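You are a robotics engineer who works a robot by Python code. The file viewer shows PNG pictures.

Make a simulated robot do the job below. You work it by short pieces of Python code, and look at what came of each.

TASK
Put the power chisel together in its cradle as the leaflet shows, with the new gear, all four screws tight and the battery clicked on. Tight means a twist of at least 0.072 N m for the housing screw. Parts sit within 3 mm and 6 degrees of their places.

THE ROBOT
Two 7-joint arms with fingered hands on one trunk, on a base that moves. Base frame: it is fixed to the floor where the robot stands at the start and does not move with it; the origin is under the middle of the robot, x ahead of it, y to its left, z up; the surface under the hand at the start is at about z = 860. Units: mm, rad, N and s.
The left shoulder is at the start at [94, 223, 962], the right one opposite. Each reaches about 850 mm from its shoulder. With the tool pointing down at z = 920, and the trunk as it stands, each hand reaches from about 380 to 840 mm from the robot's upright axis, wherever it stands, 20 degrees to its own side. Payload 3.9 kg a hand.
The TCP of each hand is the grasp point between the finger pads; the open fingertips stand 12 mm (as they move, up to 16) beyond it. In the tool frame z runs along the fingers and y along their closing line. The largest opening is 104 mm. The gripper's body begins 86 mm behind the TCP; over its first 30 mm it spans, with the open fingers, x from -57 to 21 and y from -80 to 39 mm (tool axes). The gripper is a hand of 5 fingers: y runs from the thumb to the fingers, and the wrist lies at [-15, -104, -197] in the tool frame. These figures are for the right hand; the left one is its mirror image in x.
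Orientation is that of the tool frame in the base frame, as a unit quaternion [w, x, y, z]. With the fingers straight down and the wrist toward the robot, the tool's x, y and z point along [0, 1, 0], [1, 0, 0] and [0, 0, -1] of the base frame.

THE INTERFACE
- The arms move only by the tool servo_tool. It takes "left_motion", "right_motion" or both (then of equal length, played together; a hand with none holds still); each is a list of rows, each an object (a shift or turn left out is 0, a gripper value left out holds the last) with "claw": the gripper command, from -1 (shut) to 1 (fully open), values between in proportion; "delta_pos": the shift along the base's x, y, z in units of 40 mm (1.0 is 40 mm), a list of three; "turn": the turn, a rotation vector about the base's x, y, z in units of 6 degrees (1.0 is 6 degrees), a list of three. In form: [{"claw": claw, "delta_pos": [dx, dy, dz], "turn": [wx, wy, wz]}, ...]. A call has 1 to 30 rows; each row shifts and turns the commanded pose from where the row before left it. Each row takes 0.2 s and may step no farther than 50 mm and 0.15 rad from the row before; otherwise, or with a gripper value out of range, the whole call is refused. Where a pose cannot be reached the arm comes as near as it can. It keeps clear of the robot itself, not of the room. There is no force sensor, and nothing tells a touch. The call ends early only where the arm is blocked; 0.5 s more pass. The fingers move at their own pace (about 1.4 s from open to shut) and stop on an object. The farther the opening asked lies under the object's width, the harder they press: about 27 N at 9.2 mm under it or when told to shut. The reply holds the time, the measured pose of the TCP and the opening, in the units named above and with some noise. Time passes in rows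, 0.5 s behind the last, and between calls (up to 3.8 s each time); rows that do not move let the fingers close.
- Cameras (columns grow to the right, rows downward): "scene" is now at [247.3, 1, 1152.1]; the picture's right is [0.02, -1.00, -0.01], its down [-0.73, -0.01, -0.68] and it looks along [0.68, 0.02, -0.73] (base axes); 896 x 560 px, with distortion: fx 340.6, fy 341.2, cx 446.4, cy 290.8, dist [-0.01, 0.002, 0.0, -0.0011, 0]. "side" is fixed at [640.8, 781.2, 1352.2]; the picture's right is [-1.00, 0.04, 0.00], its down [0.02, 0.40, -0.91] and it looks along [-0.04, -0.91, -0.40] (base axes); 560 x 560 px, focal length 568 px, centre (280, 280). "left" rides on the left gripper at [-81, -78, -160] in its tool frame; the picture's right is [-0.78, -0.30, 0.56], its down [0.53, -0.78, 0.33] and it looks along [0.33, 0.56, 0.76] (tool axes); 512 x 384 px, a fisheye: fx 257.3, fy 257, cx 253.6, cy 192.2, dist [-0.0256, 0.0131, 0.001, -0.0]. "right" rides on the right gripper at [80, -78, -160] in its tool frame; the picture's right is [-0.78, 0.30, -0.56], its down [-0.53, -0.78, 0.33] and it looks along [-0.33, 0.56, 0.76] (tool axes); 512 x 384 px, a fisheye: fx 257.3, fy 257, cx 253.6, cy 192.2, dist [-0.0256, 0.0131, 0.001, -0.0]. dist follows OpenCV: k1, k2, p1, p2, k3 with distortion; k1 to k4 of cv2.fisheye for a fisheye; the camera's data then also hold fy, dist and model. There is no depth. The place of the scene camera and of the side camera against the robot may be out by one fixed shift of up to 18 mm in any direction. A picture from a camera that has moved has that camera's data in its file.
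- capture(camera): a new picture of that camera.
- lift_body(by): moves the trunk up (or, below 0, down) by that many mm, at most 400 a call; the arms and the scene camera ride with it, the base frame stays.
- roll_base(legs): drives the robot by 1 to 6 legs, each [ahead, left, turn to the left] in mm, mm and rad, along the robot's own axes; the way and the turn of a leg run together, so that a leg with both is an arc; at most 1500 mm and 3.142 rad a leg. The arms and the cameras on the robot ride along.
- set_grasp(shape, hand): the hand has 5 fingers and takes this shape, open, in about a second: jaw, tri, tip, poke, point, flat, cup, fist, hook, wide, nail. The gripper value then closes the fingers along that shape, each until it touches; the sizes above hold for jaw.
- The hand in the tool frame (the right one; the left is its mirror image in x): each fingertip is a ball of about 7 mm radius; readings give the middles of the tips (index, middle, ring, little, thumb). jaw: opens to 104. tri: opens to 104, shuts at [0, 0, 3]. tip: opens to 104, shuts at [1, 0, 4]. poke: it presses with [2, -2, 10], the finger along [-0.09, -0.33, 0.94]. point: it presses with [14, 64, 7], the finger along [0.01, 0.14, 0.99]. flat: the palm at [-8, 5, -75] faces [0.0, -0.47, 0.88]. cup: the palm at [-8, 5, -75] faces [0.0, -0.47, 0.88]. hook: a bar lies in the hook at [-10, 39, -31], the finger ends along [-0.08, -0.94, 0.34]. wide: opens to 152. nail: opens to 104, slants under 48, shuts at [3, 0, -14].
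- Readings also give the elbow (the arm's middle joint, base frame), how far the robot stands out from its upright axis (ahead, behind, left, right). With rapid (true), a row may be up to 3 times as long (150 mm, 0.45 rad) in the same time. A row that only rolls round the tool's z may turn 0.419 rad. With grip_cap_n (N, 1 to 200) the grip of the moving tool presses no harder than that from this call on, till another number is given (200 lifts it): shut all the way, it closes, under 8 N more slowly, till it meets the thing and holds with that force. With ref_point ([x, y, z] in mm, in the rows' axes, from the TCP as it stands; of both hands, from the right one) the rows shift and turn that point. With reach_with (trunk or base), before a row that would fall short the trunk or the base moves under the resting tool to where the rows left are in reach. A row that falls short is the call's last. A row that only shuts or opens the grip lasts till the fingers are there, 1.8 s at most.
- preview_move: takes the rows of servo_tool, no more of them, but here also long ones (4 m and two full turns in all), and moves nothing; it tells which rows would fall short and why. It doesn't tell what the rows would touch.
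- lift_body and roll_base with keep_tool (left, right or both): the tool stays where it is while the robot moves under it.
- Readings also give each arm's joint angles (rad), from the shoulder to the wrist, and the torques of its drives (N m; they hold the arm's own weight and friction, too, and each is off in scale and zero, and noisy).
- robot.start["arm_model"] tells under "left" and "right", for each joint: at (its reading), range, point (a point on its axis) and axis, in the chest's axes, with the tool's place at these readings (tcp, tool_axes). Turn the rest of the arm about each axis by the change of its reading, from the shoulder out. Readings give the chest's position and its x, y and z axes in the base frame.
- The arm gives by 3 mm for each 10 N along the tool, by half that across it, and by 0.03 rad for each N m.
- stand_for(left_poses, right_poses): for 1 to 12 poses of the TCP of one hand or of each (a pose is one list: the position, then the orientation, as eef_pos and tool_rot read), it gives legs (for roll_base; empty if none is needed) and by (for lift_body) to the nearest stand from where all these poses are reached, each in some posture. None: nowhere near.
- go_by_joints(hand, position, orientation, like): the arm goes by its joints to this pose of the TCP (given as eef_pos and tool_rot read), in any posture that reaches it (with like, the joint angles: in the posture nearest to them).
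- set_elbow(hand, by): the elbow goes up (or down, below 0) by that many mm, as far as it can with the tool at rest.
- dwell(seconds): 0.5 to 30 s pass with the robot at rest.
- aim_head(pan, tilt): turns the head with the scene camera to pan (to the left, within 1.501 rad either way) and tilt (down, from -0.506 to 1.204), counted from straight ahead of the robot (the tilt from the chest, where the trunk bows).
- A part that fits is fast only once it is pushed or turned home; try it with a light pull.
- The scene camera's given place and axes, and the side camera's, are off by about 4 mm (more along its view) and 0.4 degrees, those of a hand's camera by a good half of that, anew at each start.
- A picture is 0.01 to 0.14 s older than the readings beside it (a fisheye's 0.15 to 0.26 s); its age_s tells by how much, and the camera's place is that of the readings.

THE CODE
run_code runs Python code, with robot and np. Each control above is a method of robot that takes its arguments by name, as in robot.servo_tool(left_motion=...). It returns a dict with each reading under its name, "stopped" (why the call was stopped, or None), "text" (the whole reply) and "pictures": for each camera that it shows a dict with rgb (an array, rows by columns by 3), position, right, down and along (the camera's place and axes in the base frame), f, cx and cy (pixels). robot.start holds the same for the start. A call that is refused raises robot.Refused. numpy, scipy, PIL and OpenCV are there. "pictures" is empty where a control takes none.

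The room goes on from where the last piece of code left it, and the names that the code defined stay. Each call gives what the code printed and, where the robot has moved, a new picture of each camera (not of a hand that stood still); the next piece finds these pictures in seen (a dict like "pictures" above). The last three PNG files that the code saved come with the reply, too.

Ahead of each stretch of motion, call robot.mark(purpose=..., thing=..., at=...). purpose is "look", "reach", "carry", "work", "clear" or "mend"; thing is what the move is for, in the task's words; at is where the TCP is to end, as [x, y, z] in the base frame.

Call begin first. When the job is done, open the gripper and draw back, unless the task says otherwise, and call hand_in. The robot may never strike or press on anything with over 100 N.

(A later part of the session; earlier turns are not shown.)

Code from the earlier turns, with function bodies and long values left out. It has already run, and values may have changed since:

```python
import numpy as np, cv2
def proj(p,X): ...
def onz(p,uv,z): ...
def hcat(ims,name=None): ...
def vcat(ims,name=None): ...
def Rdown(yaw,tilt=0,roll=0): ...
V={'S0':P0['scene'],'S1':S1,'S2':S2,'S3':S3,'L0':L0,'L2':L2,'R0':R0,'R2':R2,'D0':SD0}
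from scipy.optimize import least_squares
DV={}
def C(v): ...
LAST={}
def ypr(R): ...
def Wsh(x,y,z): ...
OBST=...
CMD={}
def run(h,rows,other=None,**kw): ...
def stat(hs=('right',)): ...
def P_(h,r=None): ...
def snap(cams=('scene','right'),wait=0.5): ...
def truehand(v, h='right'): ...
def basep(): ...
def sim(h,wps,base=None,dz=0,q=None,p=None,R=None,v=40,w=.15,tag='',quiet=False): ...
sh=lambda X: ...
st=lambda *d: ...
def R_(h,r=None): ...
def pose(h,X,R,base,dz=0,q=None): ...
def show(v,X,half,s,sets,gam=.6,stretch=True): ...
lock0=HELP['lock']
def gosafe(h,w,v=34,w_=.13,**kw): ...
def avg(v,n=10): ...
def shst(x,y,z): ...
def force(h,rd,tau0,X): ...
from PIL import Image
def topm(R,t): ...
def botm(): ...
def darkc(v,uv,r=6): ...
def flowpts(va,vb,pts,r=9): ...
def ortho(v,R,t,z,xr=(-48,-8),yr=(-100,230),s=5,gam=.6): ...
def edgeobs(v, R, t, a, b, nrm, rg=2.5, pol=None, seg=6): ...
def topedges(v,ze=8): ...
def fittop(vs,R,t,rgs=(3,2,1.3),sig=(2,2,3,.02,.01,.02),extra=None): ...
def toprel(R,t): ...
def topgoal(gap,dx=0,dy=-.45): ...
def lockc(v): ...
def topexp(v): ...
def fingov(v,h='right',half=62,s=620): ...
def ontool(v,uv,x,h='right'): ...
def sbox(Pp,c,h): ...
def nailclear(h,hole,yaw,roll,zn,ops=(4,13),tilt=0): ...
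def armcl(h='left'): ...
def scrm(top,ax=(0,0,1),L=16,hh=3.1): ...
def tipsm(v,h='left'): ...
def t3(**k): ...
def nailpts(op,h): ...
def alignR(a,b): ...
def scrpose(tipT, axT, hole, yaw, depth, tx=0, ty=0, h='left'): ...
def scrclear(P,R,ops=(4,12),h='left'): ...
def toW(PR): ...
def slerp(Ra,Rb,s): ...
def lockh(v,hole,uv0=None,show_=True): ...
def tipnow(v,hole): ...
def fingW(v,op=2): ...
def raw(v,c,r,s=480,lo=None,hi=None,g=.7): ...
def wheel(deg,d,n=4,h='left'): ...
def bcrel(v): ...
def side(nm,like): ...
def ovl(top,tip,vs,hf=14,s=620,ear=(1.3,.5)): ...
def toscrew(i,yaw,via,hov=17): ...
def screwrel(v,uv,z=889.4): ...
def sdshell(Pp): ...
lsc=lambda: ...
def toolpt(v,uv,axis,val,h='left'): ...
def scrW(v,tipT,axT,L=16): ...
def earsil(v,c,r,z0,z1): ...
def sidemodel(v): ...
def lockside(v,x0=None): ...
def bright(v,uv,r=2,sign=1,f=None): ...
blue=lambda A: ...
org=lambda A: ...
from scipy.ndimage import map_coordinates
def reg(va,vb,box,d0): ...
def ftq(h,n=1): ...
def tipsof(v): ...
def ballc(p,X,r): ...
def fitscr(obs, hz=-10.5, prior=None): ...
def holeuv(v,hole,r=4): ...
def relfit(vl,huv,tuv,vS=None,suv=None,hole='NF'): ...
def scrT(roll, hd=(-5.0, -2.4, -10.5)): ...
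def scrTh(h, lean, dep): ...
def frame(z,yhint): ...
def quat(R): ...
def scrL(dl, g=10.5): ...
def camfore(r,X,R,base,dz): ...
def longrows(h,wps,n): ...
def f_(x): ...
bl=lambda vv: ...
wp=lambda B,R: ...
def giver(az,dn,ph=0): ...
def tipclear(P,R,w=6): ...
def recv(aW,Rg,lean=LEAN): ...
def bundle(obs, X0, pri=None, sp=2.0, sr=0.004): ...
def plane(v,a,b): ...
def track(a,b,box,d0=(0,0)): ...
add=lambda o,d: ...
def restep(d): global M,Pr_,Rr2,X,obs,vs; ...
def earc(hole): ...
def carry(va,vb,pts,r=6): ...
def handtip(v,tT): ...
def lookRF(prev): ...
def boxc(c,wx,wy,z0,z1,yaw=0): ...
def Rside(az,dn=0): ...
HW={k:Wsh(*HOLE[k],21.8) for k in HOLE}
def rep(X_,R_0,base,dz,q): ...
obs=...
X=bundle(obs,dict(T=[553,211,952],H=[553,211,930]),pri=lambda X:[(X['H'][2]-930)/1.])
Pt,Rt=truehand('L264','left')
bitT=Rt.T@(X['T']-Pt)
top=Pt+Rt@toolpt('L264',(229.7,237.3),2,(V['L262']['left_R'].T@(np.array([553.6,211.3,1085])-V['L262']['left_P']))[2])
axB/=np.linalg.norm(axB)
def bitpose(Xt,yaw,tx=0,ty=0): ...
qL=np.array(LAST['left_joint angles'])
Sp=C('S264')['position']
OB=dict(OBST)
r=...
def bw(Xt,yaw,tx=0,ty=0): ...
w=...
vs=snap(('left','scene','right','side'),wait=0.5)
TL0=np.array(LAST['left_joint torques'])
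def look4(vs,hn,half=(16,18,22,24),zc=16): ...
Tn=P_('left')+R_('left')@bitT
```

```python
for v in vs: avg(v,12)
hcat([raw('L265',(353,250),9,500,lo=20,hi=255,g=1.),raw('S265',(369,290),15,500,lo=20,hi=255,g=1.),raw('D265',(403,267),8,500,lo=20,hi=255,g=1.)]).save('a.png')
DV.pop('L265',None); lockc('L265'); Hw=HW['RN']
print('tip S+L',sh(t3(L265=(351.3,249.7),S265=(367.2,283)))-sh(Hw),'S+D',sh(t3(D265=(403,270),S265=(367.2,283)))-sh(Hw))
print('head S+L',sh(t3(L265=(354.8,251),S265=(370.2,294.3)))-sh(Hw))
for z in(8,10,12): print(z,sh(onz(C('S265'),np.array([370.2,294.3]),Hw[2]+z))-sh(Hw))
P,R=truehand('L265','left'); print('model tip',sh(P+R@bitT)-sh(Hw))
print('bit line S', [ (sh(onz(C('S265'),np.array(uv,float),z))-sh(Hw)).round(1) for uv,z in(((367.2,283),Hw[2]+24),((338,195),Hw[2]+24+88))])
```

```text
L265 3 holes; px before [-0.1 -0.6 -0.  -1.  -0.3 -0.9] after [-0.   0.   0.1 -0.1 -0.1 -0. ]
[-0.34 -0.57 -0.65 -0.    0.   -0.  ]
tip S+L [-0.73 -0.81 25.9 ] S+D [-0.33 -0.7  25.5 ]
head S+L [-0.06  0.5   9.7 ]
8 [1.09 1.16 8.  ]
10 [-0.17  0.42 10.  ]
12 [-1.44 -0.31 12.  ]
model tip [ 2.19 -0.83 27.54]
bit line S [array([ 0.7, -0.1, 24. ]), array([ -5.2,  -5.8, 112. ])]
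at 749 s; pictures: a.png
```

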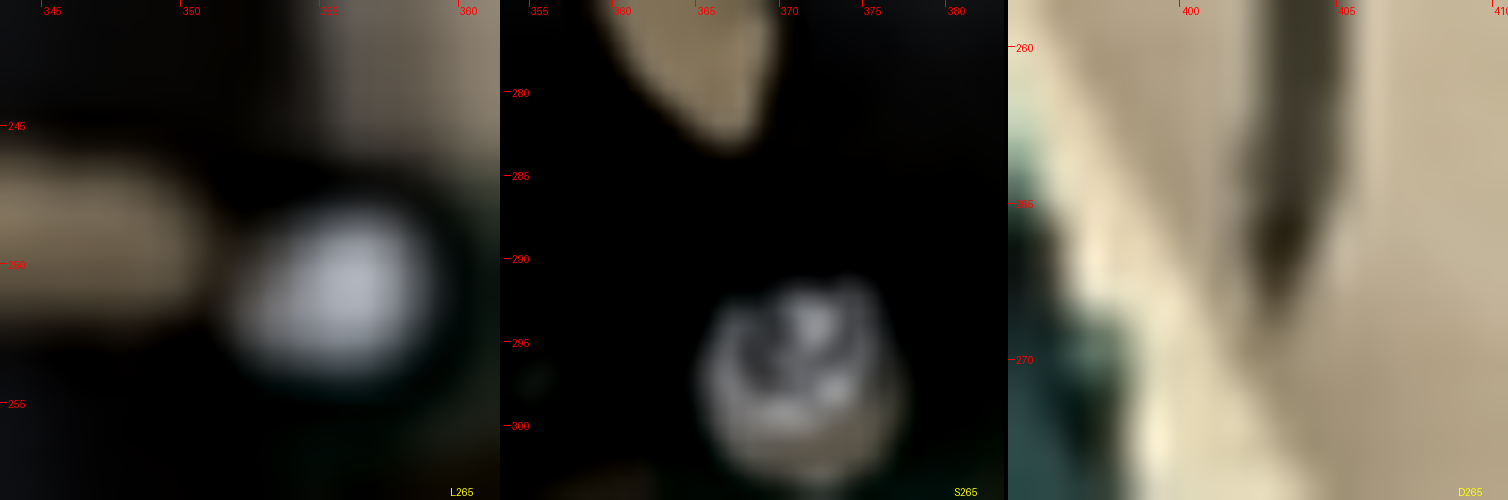

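```python
P,R=truehand('L265','left'); bitT=R.T@(Wsh(*(sh(Hw)+[-.5,-.7,25.6]))-P); print(bitT)
robot.mark(purpose='work',thing='housing screw (near rear)',at=[float(a) for a in CMD['left'][0]-[0,0,25]])
run('left',[shst(.1,.7,-6),shst(0,0,-5),shst(0,0,-3)])
vs=snap(('left','scene','right','side'),wait=0)
for v in vs: avg(v,8)
lockc(vs[1]); lockc(vs[0]); stat(['left']); F,res=force('left',LAST,TL0,Hw); print(F.round(1)); TL0=np.array(LAST['left_joint torques'])
P,R=truehand(vs[0],'left'); print('model tip',sh(P+R@bitT)-sh(Hw))
hcat([raw(vs[0],(353,250),9,500,lo=10,hi=255,g=.7),raw(vs[1],(370,292),15,500,lo=10,hi=255,g=.7),raw(vs[3],(403,272),8,500,lo=20,hi=255,g=1.)]).save('a.png')
```

```text
[-35.39   0.24 193.12]
views ['L266', 'S266', 'R266', 'D266']
S266 2 holes; px before [0.1 0.  0.  0. ] after [ 0.  0. -0.  0.]
[ 0.02  0.01  0.06  0.   -0.    0.  ]
L266 1 holes; px before [-0.6 -0.8] after [-0. -0.]
[-0.35 -0.5   0.49 -0.    0.    0.  ]
left t 749.5 [ 374.66 -185.53 1107.08] ypr [-70.07   1.07   9.89] open 31.2 q [ 2.56  0.72 -1.19  1.83  2.13 -1.54  0.12] m-c [ 1.05 -0.45  0.91]
[ 0.1 -0.2 -1.8]
model tip [-0.51 -0.55 11.15]
at 749 s; pictures: scene, left, side, a.png
```

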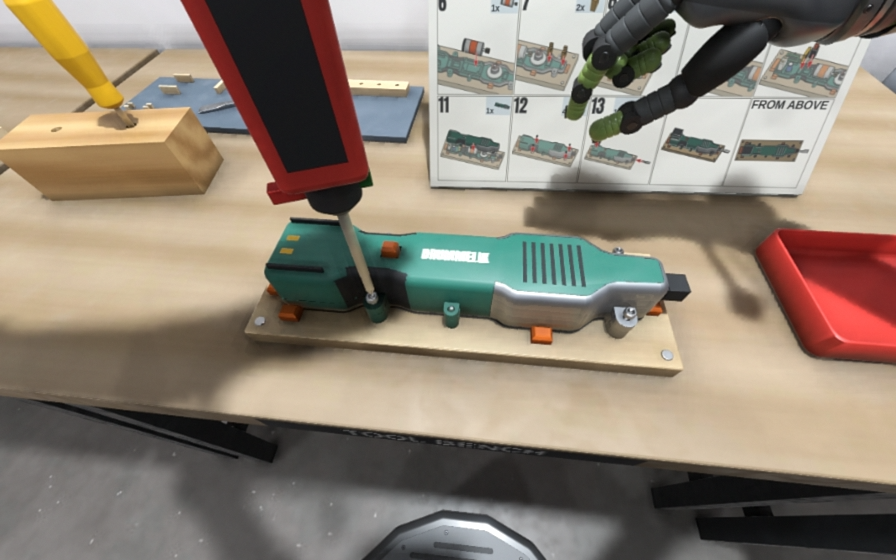

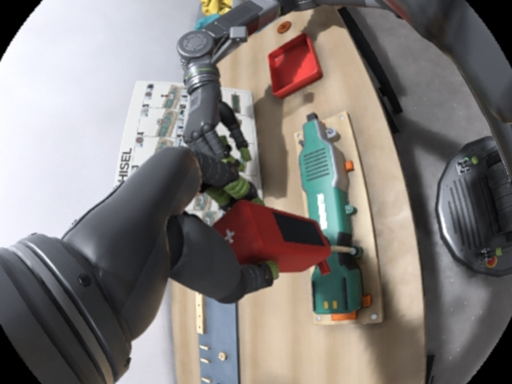

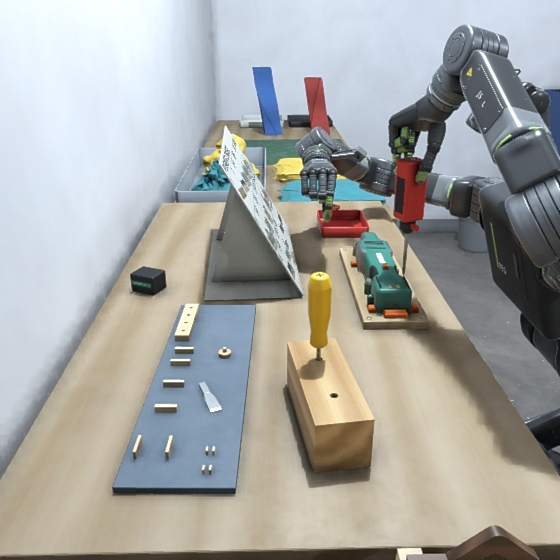

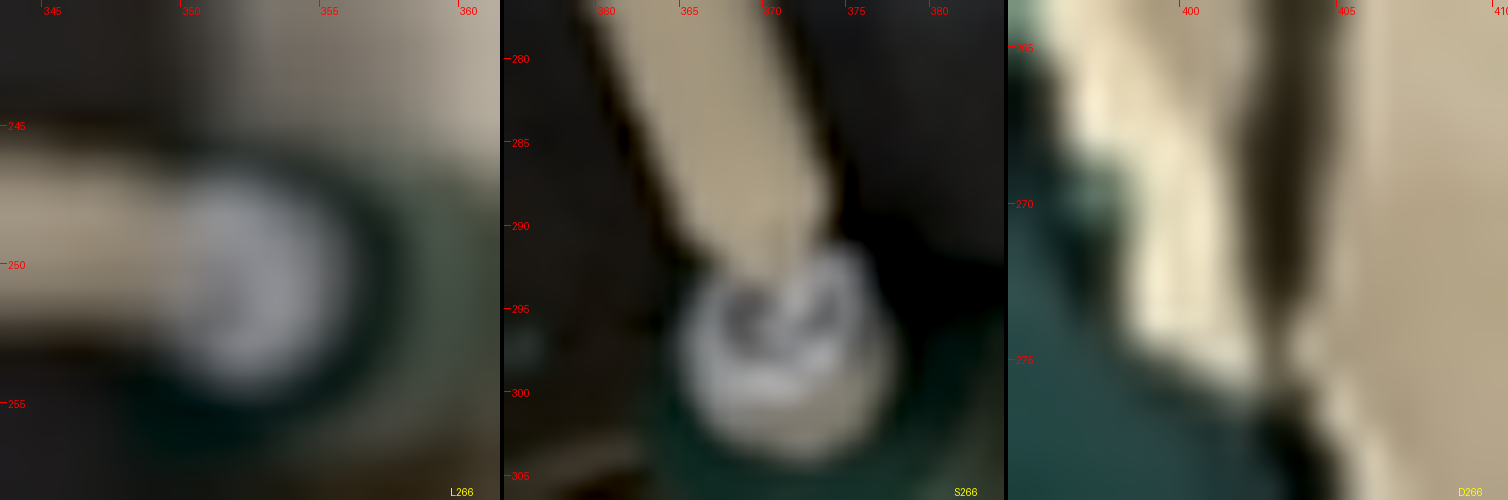

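```python
def fz(h='left'): return force(h,LAST,TL0,Hw+[0,0,8])[0]
z0=CMD['left'][0][2]
for k in range(4):
    run('left',[st(0,0,-2.2)]); F=fz(); print(round(CMD['left'][0][2]-z0,1),P_('left').round(1),F.round(1),LAST['time'])
    if F[2]>7: break
vs=snap(('left','scene'),wait=0.5); print(fz().round(1),P_('left').round(1))
for v in vs: avg(v,6)
hcat([raw(vs[0],(353,250),9,500,lo=10,hi=255,g=.7),raw('S266',(370,294),15,500,lo=10,hi=255,g=.7),raw(vs[1],(370,294),15,500,lo=10,hi=255,g=.7)]).save('a.png')
```

```text
-2.2 [ 374.9 -185.6 1104.9] [-0.2 -0.3 -0.2] 750.1
-4.4 [ 374.7 -186.  1102.3] [0.1 0.1 0.3] 750.8
-6.6 [ 374.8 -186.6 1102. ] [-0.4  0.8  5. ] 751.2
-8.8 [ 373.6 -185.6 1102. ] [-0.3  0.6  8.3] 751.9
views ['L267', 'S267']
[-0.5  1.   8.2] [ 374.  -186.  1101.6]
at 759 s; pictures: scene, left, side, a.png
```

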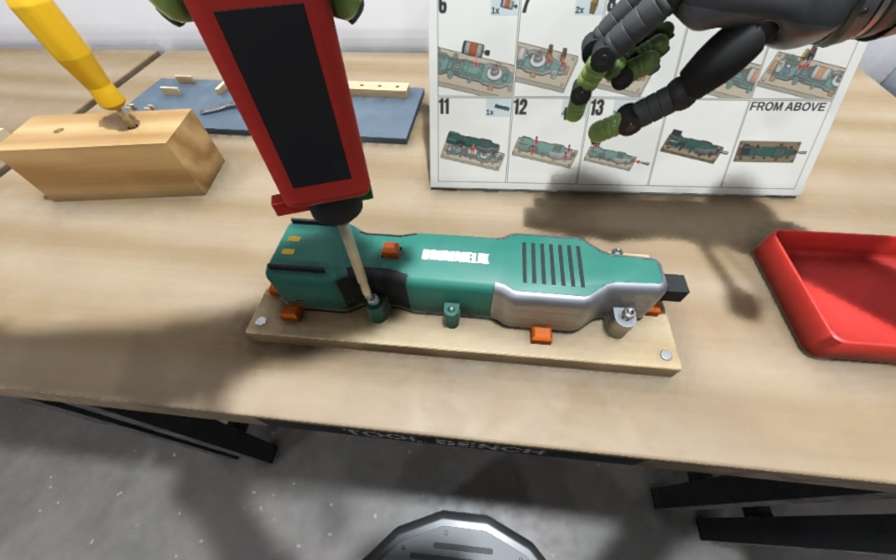

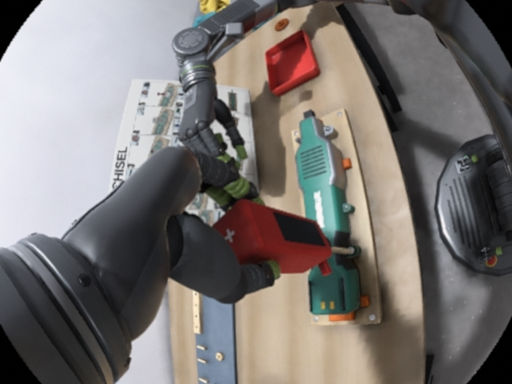

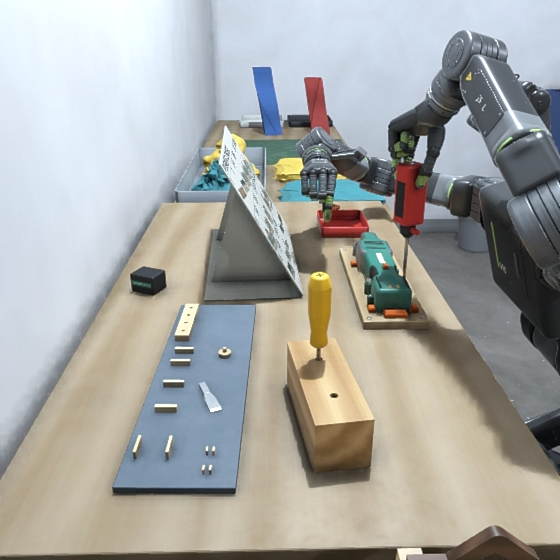

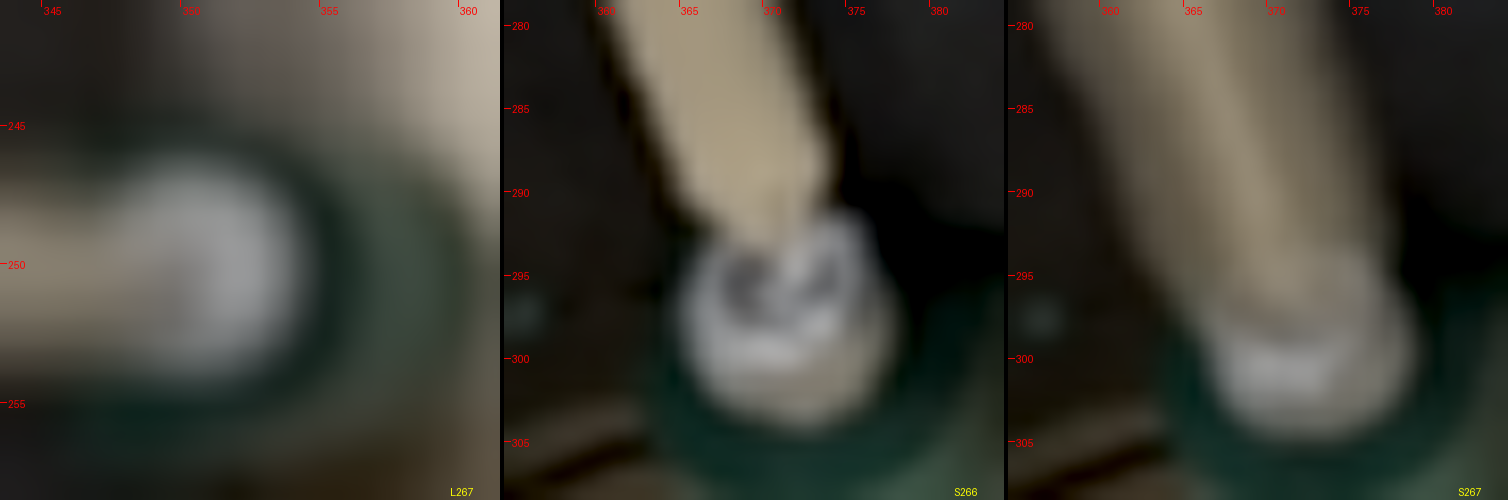

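```python
run('left',[st(0,0,0)]); print(LAST['time'],P_('left').round(1),fz().round(1))
pics=[dict(LAST['pictures'])] if LAST.get('pictures') else []
vs=snap(('scene',),wait=0); V['Sx']=dict(V[vs[0]]); V['Sx']['rgb']=seen['scene']['rgb']
hcat([raw('S266',(371,296),15,500,lo=10,hi=255,g=.7),raw('Sx',(371,296),15,500,lo=10,hi=255,g=.7),raw(vs[0],(371,296),15,500,lo=10,hi=255,g=.7)]).save('a.png')
```

```text
759.7 [ 376.  -185.6 1100.9] [-0.4  1.2  5.4]
views ['S268']
at 760 s; pictures: scene, side, a.png
```

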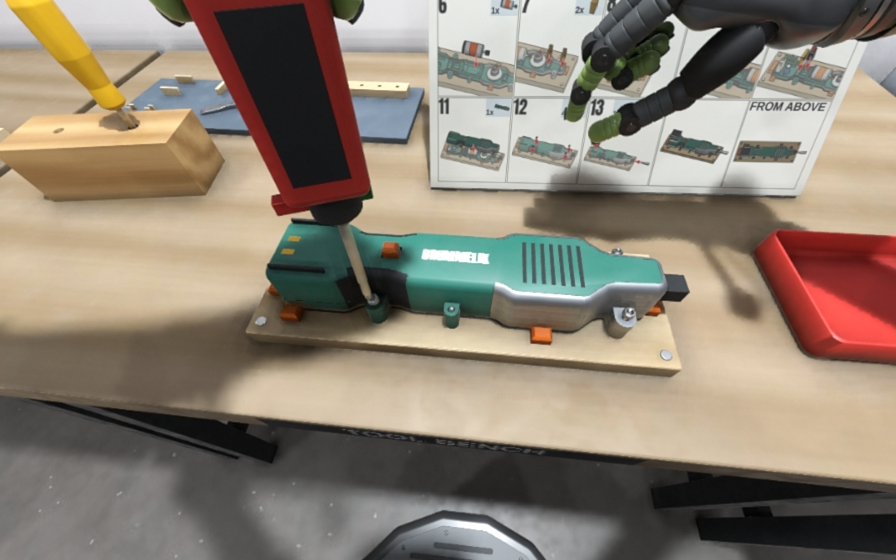

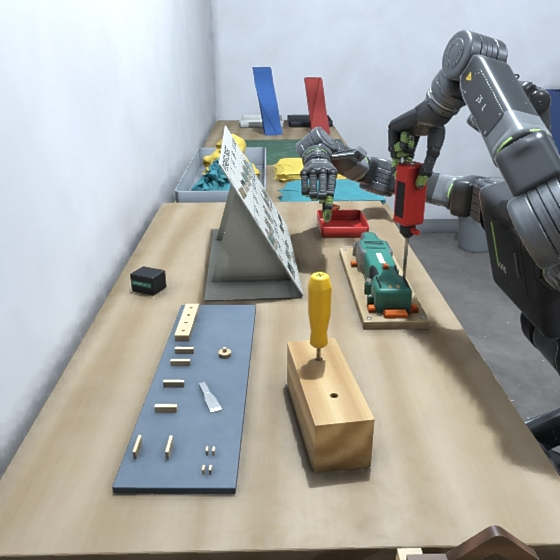

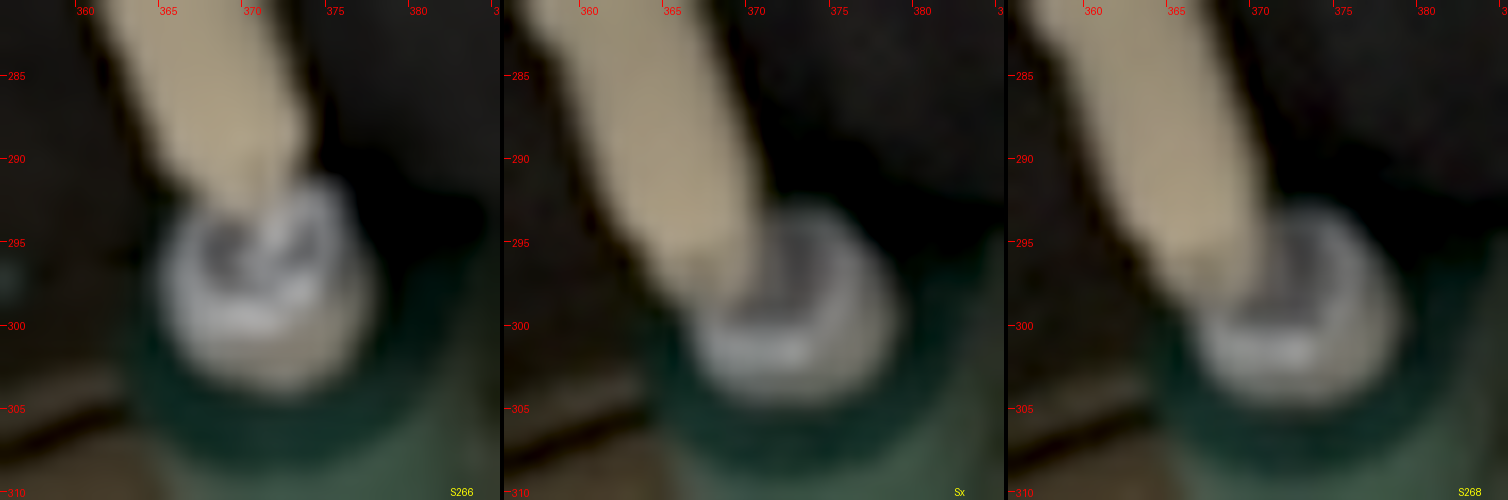

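```python
vs=snap(('left','scene','right','side'),wait=0)
for v in vs: print(avg(v,6),end=' ')
lockc(vs[1]); print(LAST['left_fingertips'],LAST['left_opening'])
print('body in L',reg('L266',vs[0],(262,205,330,270),(0,0)),'slide',reg('L266',vs[0],(318,258,330,276),(0,0)))
print('ear in S',reg('S266',vs[1],(364,304,388,322),(0,0)))
vcat([hcat([raw('L266',(345,252),18,500,lo=10,hi=255,g=.7),raw(vs[0],(345,252),18,500,lo=10,hi=255,g=.7),raw(vs[3],(403,268),12,500,lo=20,hi=255,g=1.)]),
 hcat([raw('S266',(335,240),75,500,lo=0,hi=255,g=.7),raw(vs[1],(335,240),75,500,lo=0,hi=255,g=.7),raw('D266',(403,268),12,500,lo=20,hi=255,g=1.)])]).save('a.png')
```

```text
views ['L269', 'S269', 'R269', 'D269']
2.084673 0.703767 5.3981934 0.6948043 S269 2 holes; px before [ 0.1  0.1 -0.2 -0.2] after [ 0.1  0.1 -0.1 -0. ]
[-0.01  0.01  0.13  0.    0.    0.  ]
[[-8.5, 25.3, 3.6], [7.6, 25.4, 5.0], [24.6, -4.9, -65.1], [36.9, -5.6, -71.3], [-1.2, -25.9, 3.3]] 31.2
body in L (array([-2.1 , -0.68,  0.97,  1.85]), np.float64(13.990714849135593)) slide (array([0.58, 0.77, 0.92, 4.39]), np.float64(7.117591888878833))
ear in S (array([ 0.46,  0.45,  1.02, -0.99]), np.float64(3.4424840276647295))
at 760 s; pictures: a.png
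```

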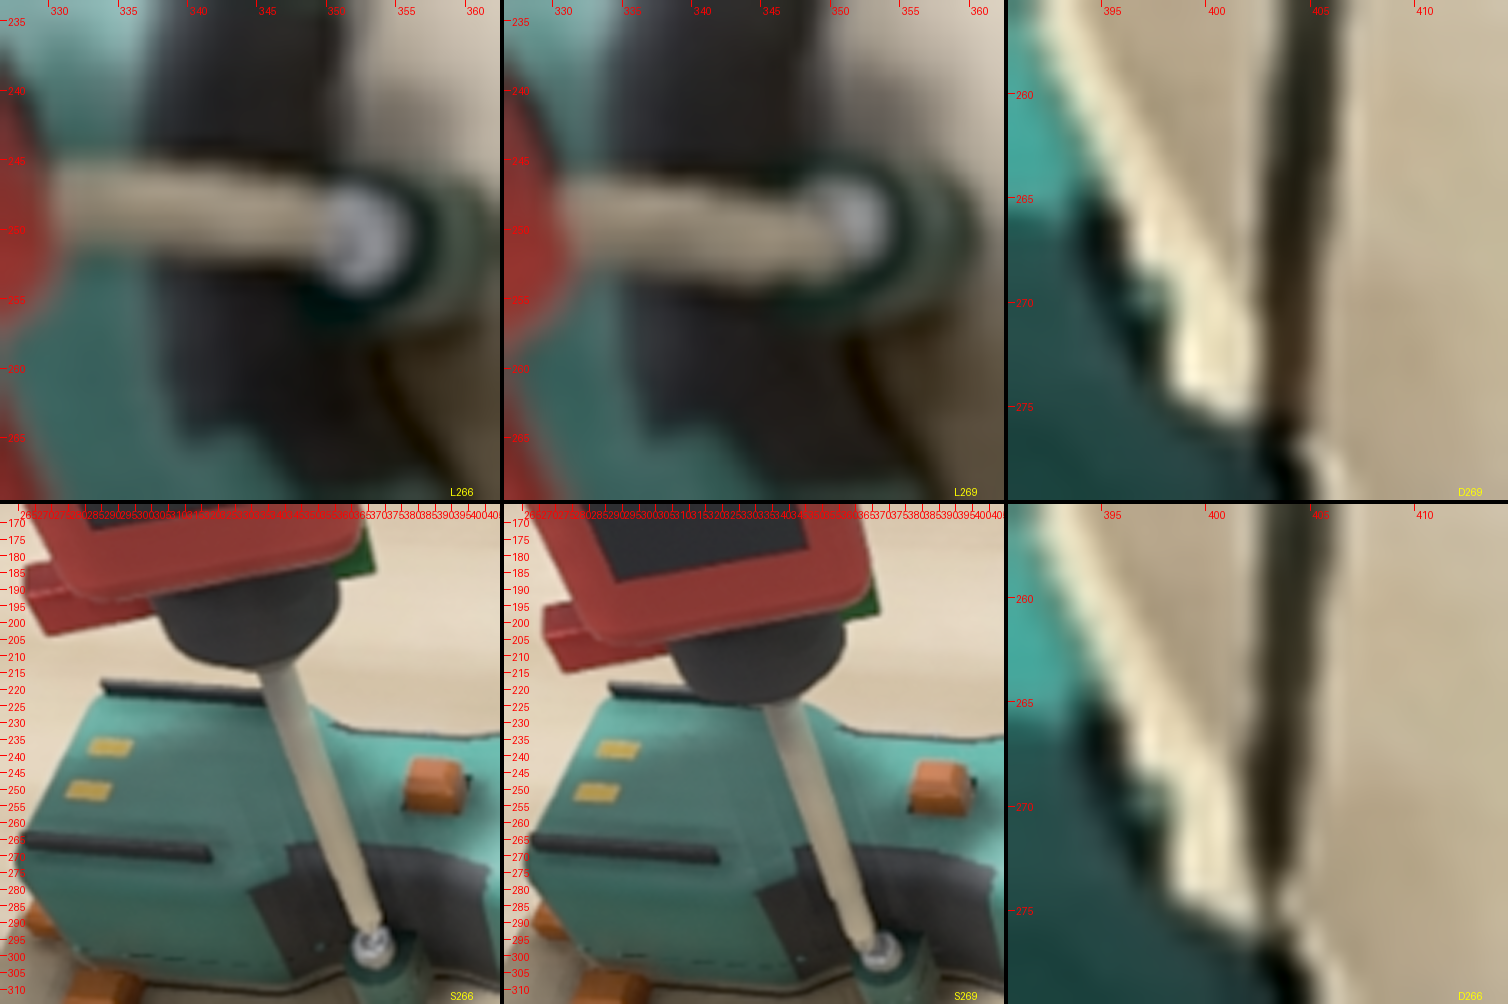

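```python
robot.mark(purpose='mend',thing='housing screw (near rear)',at=[float(a) for a in CMD['left'][0]+[0,0,7]])
run('left',[st(0,0,4),st(0,0,3.5)])
vs=snap(('left','scene','right','side'),wait=0)
for v in vs: avg(v,8)
lockc(vs[1]); lockc(vs[0]); stat(['left']); print(fz().round(1),LAST['left_fingertips'])
print('body in L',reg('L266',vs[0],(262,205,330,270),(0,0)),'slide',reg('L266',vs[0],(318,258,330,276),(0,0)))
print('ear in S',reg('S266',vs[1],(364,304,388,322),(0,0)))
hcat([raw(vs[0],(351,250),9,500,lo=10,hi=255,g=.7),raw(vs[1],(371,294),15,500,lo=10,hi=255,g=.7),raw(vs[3],(403,272),8,500,lo=20,hi=255,g=1.)]).save('a.png')
```

```text
views ['L270', 'S270', 'R270', 'D270']
S270 2 holes; px before [ 0.1 -0.1 -0.2 -0.2] after [ 0. -0. -0. -0.]
[-0.01 -0.03  0.11 -0.    0.    0.  ]
L270 3 holes; px before [-0.1 -1.   0.   0.6  0.1  0.6] after [-0.  -0.3  0.1  0.1 -0.   0.2]
[ 0.87 -0.15  2.36  0.    0.    0.  ]
left t 760.5 [ 373.83 -185.47 1107.88] ypr [-70.09   0.92  10.  ] open 31.1 q [ 2.57  0.72 -1.21  1.83  2.13 -1.53  0.12] m-c [ 0.22 -0.39  3.01]
[-0.2  0.3  1.5] [[-8.5, 25.3, 3.6], [8.1, 24.4, 3.8], [24.6, -4.9, -65.1], [36.9, -5.6, -71.3], [-1.2, -25.9, 3.3]]
body in L (array([-0.59, -0.87,  0.96,  0.73]), np.float64(8.460881407199802)) slide (array([ 1.14, -1.  ,  0.94,  2.23]), np.float64(5.283153968871704))
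ear in S (array([0.24, 0.62, 0.96, 2.31]), np.float64(3.46660091587079))
at 760 s; pictures: scene, left, side, a.png
```

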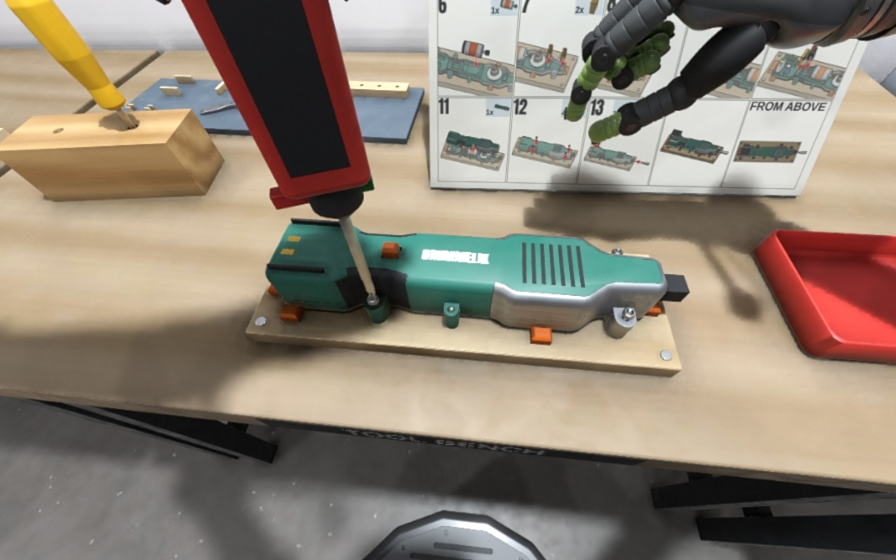

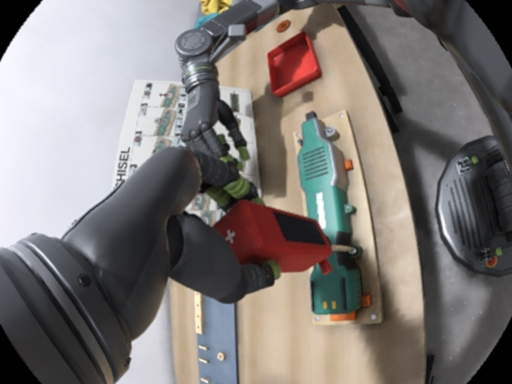

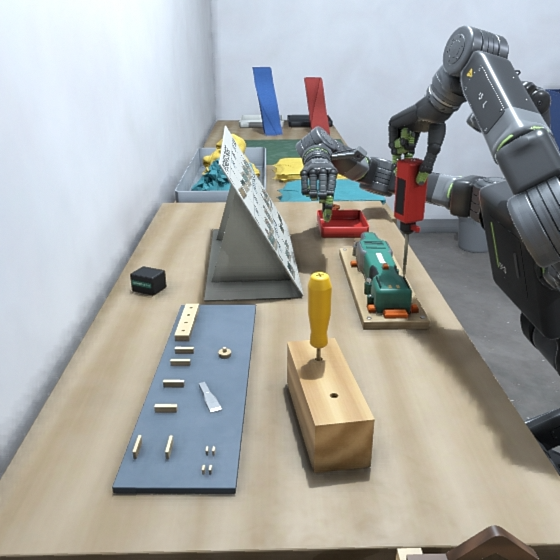

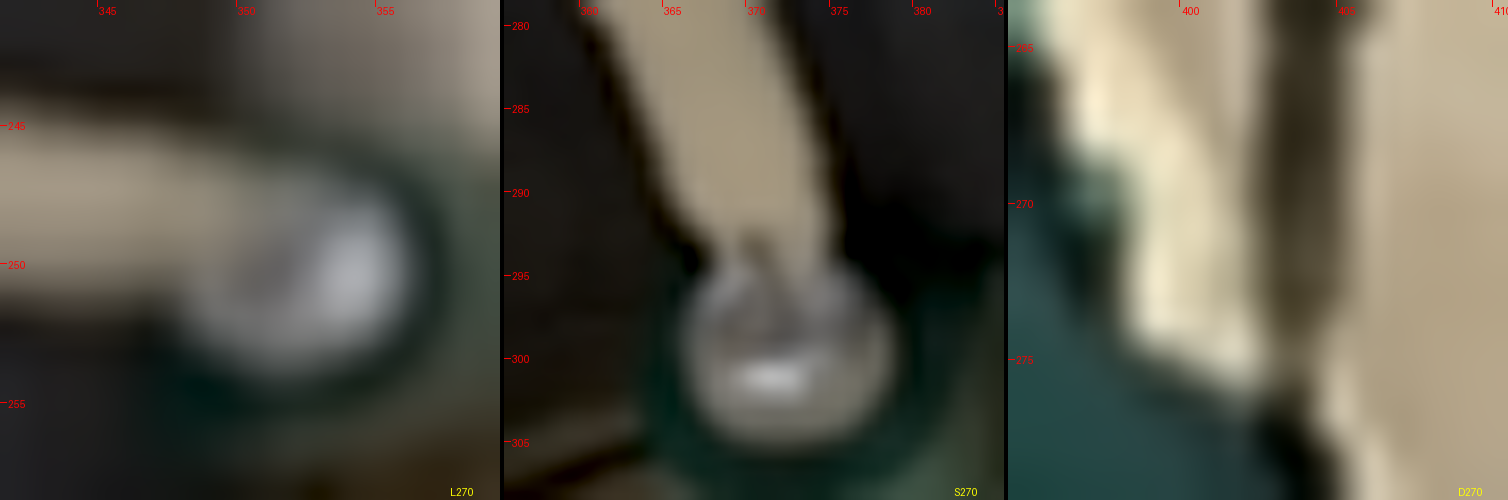

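```python
for b in('D265','D269','D270'):
    print(b,'hand',reg('D266',b,(395,95,440,125),(0,0))[0][:2],'body',reg('D266',b,(393,180,425,225),(0,0))[0][:2],'fingers',reg('D266',b,(420,150,436,175),(0,0))[0][:2],'reading',V[b]['left_P'].round(1))
p=C('D266'); print([ (proj(p,np.array([375,-185,1050.])+d)-proj(p,np.array([375,-185,1050.]))).round(2) for d in np.eye(3)])
for a,b in(('L262','L263'),('L263','L264'),('L264','L265'),('L265','L266'),('L266','L269'),('L269','L270')):
    print(a,b,'cross',reg(a,b,(223,229,237,245),(0,0))[0][:2],'pad',reg(a,b,(266,206,285,240),(0,0))[0][:2],'slide',reg(a,b,(318,258,330,276),(0,0))[0][:2],V[b]['rd']['time'])
hcat([raw(v,(412,170),62,500,lo=0,hi=255,g=.8) for v in('D266','D269','D270')]).save('a.png')
```

```text
D265 hand [ 0.85 -8.7 ] body [ 0.34 -7.22] fingers [ 0.52 -7.87] reading [ 375.3 -185.8 1120.8]
D269 hand [-0.72  4.84] body [0.12 4.  ] fingers [-0.05  4.14] reading [ 376.  -185.6 1100.9]
D270 hand [-0.08  0.96] body [0.43 0.68] fingers [0.41 0.83] reading [ 373.8 -185.5 1107.9]
[array([-0.55,  0.01]), array([0.14, 0.16]), array([ 0.05, -0.54])]
L262 L263 cross [0.7  0.19] pad [0.53 0.2 ] slide [ 0.66 -0.02] 742.1
L263 L264 cross [-0.36 -0.06] pad [-0.16  0.51] slide [-2.29 -2.27] 743.6
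L264 L265 cross [ 0.05 -0.62] pad [1.25 2.98] slide [ -4.   -12.62] 748.6
L265 L266 cross [0.14 0.06] pad [-0.04  0.12] slide [-0.18  0.06] 749.5
L266 L269 cross [ 0.16 -0.49] pad [0.61 0.02] slide [0.58 0.77] 759.7
L269 L270 cross [0.53 0.9 ] pad [ 0.33 -0.22] slide [ 0.75 -1.81] 760.5
at 760 s; pictures: a.png
```

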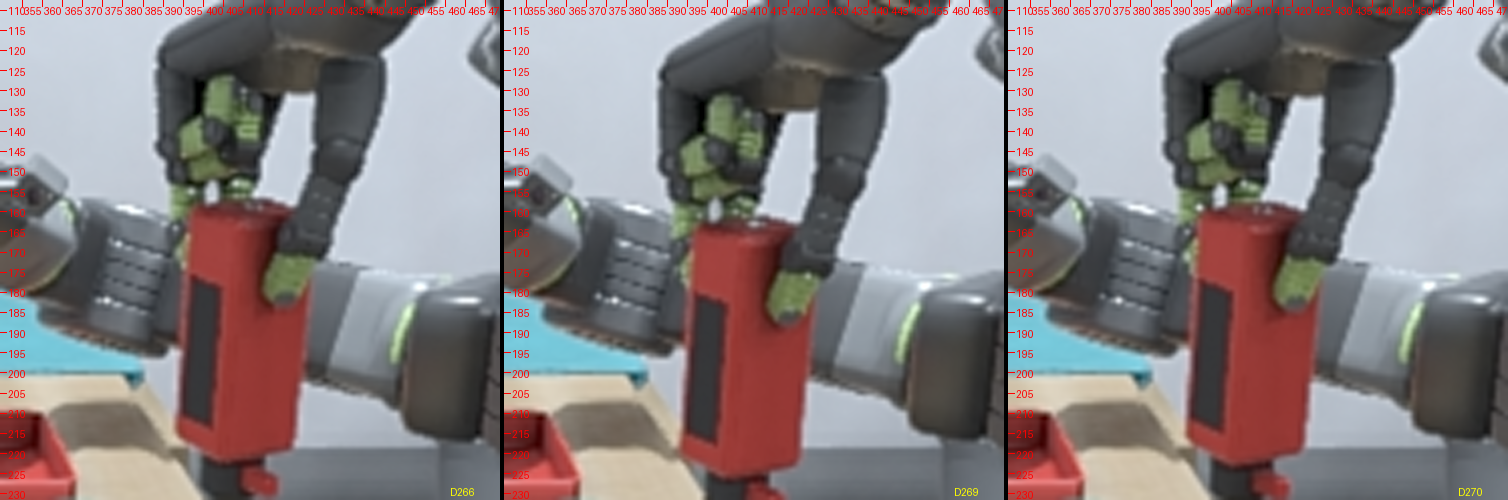

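```python
def gray(v): return V[v].get('f32',V[v]['rgb'].astype(np.float32))
def bitline(v,A,B,zs=np.arange(9,40,2.),r=3.,rg=3.0):
    # A: rough tip (world), B: unit axis; finds the shaft's middle across the picture by the pair of edges; returns points (u,v)
    p=C(v); im=gray(v); out=[]
    for z in zs:
        c=proj(p,A+B*z); t=proj(p,A+B*(z+1))-c; t/=np.linalg.norm(t); n=np.array([-t[1],t[0]]); d=A+B*z-p['position']
        e=np.cross(d,B); e/=np.linalg.norm(e); w=abs((proj(p,A+B*z+e*r)-c)@n); s=np.arange(-w-rg-1,w+rg+1,.1)
        pr=np.mean([np.stack([map_coordinates(im[...,k],[c[1]+s*n[1]+a*t[1],c[0]+s*n[0]+a*t[0]],order=3) for k in range(3)],1) for a in(-.5,0,.5)],0)
        g=np.linalg.norm(np.gradient(pr,axis=0),axis=1); o=np.arange(-rg,rg,.05); sc=np.sqrt(np.interp(o-w,s,g)*np.interp(o+w,s,g)); out.append(c+n*o[sc.argmax()])
    return np.array(out)
def bitfit(views,A,B=(0,0,1.),zs=np.arange(9,70,3.),quiet=False):
    A=np.array(A,float); B=np.array(B,float)
    for it in range(2):
        ob={v:bitline(v,A,B,zs,rg=3 if it==0 else 1.2) for v in views}
        def f(x):
            a=A+[x[0],x[1],0]; b=B+[x[2]/50,x[3]/50,0]; r=[]
            for v in views:
                c=proj(C(v),a+np.outer(zs,b)); t=proj(C(v),a+np.outer(zs+1,b))-c; t/=np.linalg.norm(t,axis=1)[:,None]; d=ob[v]-c; r+=list((d[:,1]*t[:,0]-d[:,0]*t[:,1])/.15)
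            return np.r_[r,x/5]
        s=least_squares(f,np.zeros(4),loss='cauchy',jac='3-point'); A=A+[s.x[0],s.x[1],0]; B=B+[s.x[2]/50,s.x[3]/50,0]
    if not quiet: print('median res',[round(float(np.median(s.fun[i*len(zs):(i+1)*len(zs)]))*.15,2) for i in range(len(views))])
    return A,B/np.linalg.norm(B)
DV.pop('L270',None); lock0('L270',names=(),extra=[(Hw+[0,0,5.5],np.array([352.2,250.2]))],sig=.05)
print('head mid by S',[(sh(onz(C('S270'),np.array([372.5,299.3]),Hw[2]+z))-sh(Hw)).round(2) for z in(4,5,6,7)])
for views in(('S270','D270'),('S270','L270'),('L270','D270'),('S270','L270','D270')):
    A,B=bitfit(views,Hw+[-1,-.5,8]); print(views,(sh(A)-sh(Hw)).round(2),np.degrees(B[:2]).round(1))
A6,B6=bitfit(('S266','D266'),Hw+[-1,-.5,8]); print('266',(sh(A6)-sh(Hw)).round(2),np.degrees(B6[:2]).round(1))
A6,B6=bitfit(('S269','D269'),Hw+[-1,2,8]); print('269',(sh(A6)-sh(Hw)).round(2),np.degrees(B6[:2]).round(1))
ln=[np.array([A+B*z for z in np.arange(0,50,1.)])]; sc=scrm(Hw+[0,0,7.5],hh=4)[:2]
hcat([show(v,Hw+[0,0,14],16,500,[((255,0,0),ln),((0,255,255),sc)],gam=.7) for v in('L270','S270','D270')]).save('a.png')
```

```text
L270 1 holes; px before [-0.5 -0.4] after [-0. -0.]
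head mid by S [array([-0.44,  0.22,  4.  ]), array([-1.06, -0.14,  5.  ]), array([-1.67, -0.49,  6.  ]), array([-2.29, -0.85,  7.  ])]
median res [-0.0, 0.0]
('S270', 'D270') [-2.71 -2.22  8.  ] [1.1 0.5]
median res [-0.0, -0.01]
('S270', 'L270') [-2.27 -1.98  8.  ] [1.  0.4]
median res [-0.01, 0.0]
('L270', 'D270') [-2.63 -1.89  8.  ] [1.1 0.4]
median res [0.04, -0.08, 0.06]
('S270', 'L270', 'D270') [-2.52 -2.13  8.  ] [1.1 0.5]
median res [-0.0, 0.01]
266 [-1.1  -1.34  8.  ] [0.5 0.2]
median res [0.0, -0.01]
269 [-1.81  2.82  8.  ] [ 0.9 -1.3]
at 760 s; pictures: a.png
```

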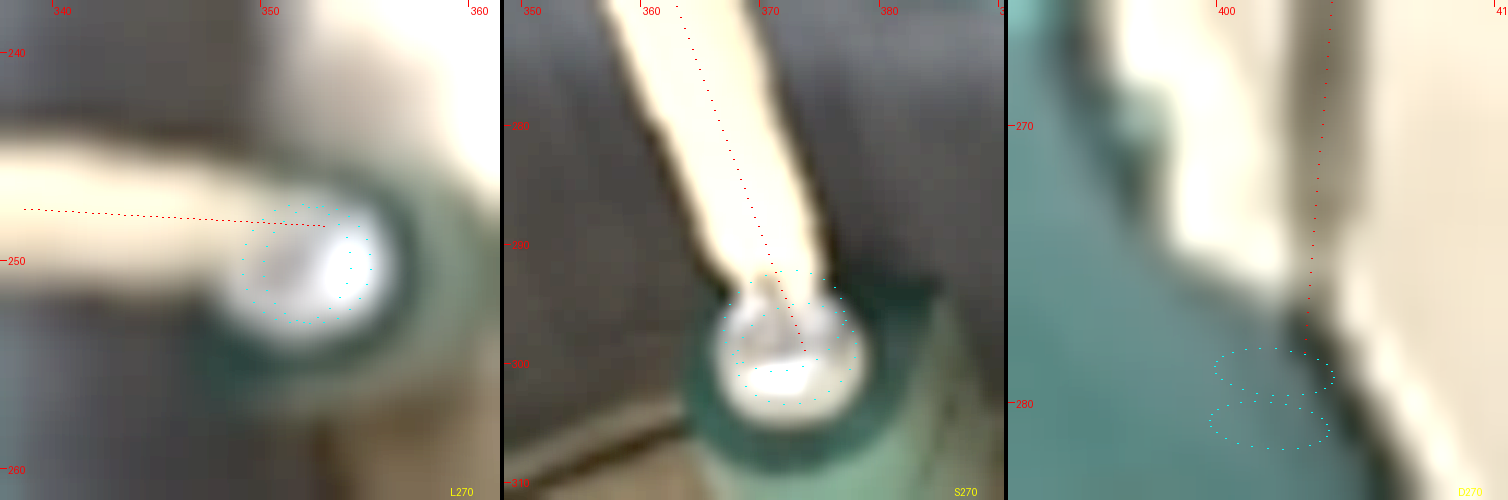

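```python
import inspect, time
print([k for k in V if k[1:] in ('268','269','270')])
stat(['left'])
print(CMD['left'][0], P_('left'), ypr(CMD['left'][1]), ypr(R_('left')))
print('tip by reading', P_('left')+R_('left')@bitT-Hw, 'by cmd', CMD['left'][0]+CMD['left'][1]@bitT-Hw)
print(fz())
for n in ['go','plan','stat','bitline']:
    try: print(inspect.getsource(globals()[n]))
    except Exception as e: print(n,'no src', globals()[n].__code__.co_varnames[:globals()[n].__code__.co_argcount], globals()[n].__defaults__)
vs=[k for k in V if k[1:]=='270']
vert=[np.array([Hw+[0,0,z] for z in np.arange(0,45,1.)])]
hcat([show(v,Hw+[0,0,12],18,560,[((255,0,0),vert)],gam=.7) for v in vs]).save('a.png')
Image.fromarray(V['S270']['rgb']).save('b.png')
```

```text
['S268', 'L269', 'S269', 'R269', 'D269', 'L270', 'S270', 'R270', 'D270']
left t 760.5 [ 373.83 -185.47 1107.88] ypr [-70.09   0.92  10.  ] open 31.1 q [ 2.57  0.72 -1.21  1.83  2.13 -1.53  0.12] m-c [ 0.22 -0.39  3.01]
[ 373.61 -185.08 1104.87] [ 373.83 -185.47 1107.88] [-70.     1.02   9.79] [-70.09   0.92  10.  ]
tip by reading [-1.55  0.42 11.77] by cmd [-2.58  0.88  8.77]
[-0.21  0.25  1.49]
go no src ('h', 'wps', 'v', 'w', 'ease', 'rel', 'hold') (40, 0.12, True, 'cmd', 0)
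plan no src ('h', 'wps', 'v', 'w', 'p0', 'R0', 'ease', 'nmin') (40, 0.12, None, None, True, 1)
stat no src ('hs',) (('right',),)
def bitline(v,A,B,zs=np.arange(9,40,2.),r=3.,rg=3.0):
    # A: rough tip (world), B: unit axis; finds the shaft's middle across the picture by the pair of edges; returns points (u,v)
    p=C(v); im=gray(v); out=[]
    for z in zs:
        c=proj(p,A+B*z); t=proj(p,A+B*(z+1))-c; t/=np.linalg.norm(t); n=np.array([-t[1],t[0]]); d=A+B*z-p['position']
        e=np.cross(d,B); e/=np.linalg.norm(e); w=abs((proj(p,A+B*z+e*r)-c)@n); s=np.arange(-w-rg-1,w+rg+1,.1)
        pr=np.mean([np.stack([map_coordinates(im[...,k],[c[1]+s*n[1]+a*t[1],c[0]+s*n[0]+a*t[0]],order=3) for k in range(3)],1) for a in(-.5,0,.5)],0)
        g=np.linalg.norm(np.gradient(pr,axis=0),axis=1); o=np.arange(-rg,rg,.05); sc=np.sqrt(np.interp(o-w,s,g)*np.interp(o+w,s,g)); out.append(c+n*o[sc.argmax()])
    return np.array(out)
at 760 s; pictures: b.png
```

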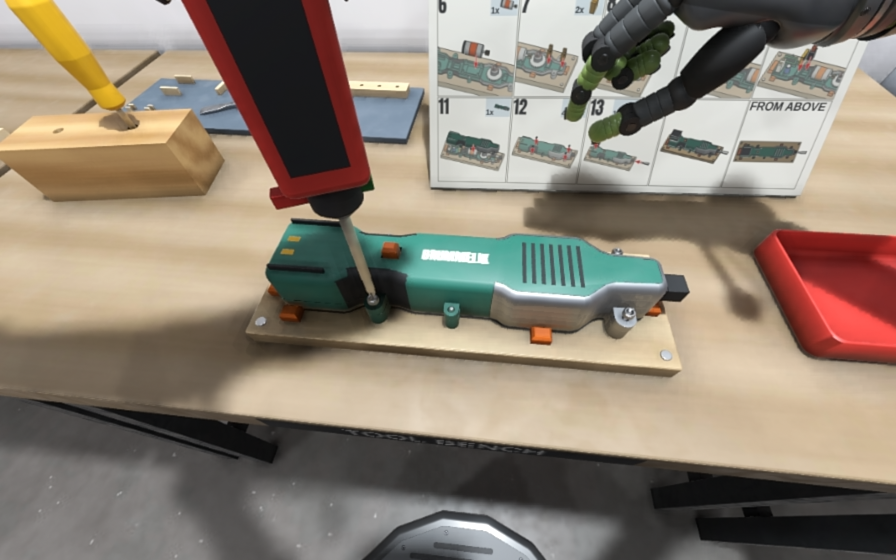

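View /tmp/a.png

```text
The path /tmp/a.png does not exist. Please provide a valid path.
```

```python
import os
print(os.getcwd())
ims=[show(v,Hw+[0,0,12],18,560,[((255,0,0),vert)],gam=.7) for v in ('S270','L270','D270')]
hcat(ims).save('c.png')
Image.fromarray(V['L270']['rgb']).resize((1024,768),Image.BICUBIC).save('d.png')
```

```text
/workdir/runs/start0
at 760 s; pictures: c.png, d.png
```

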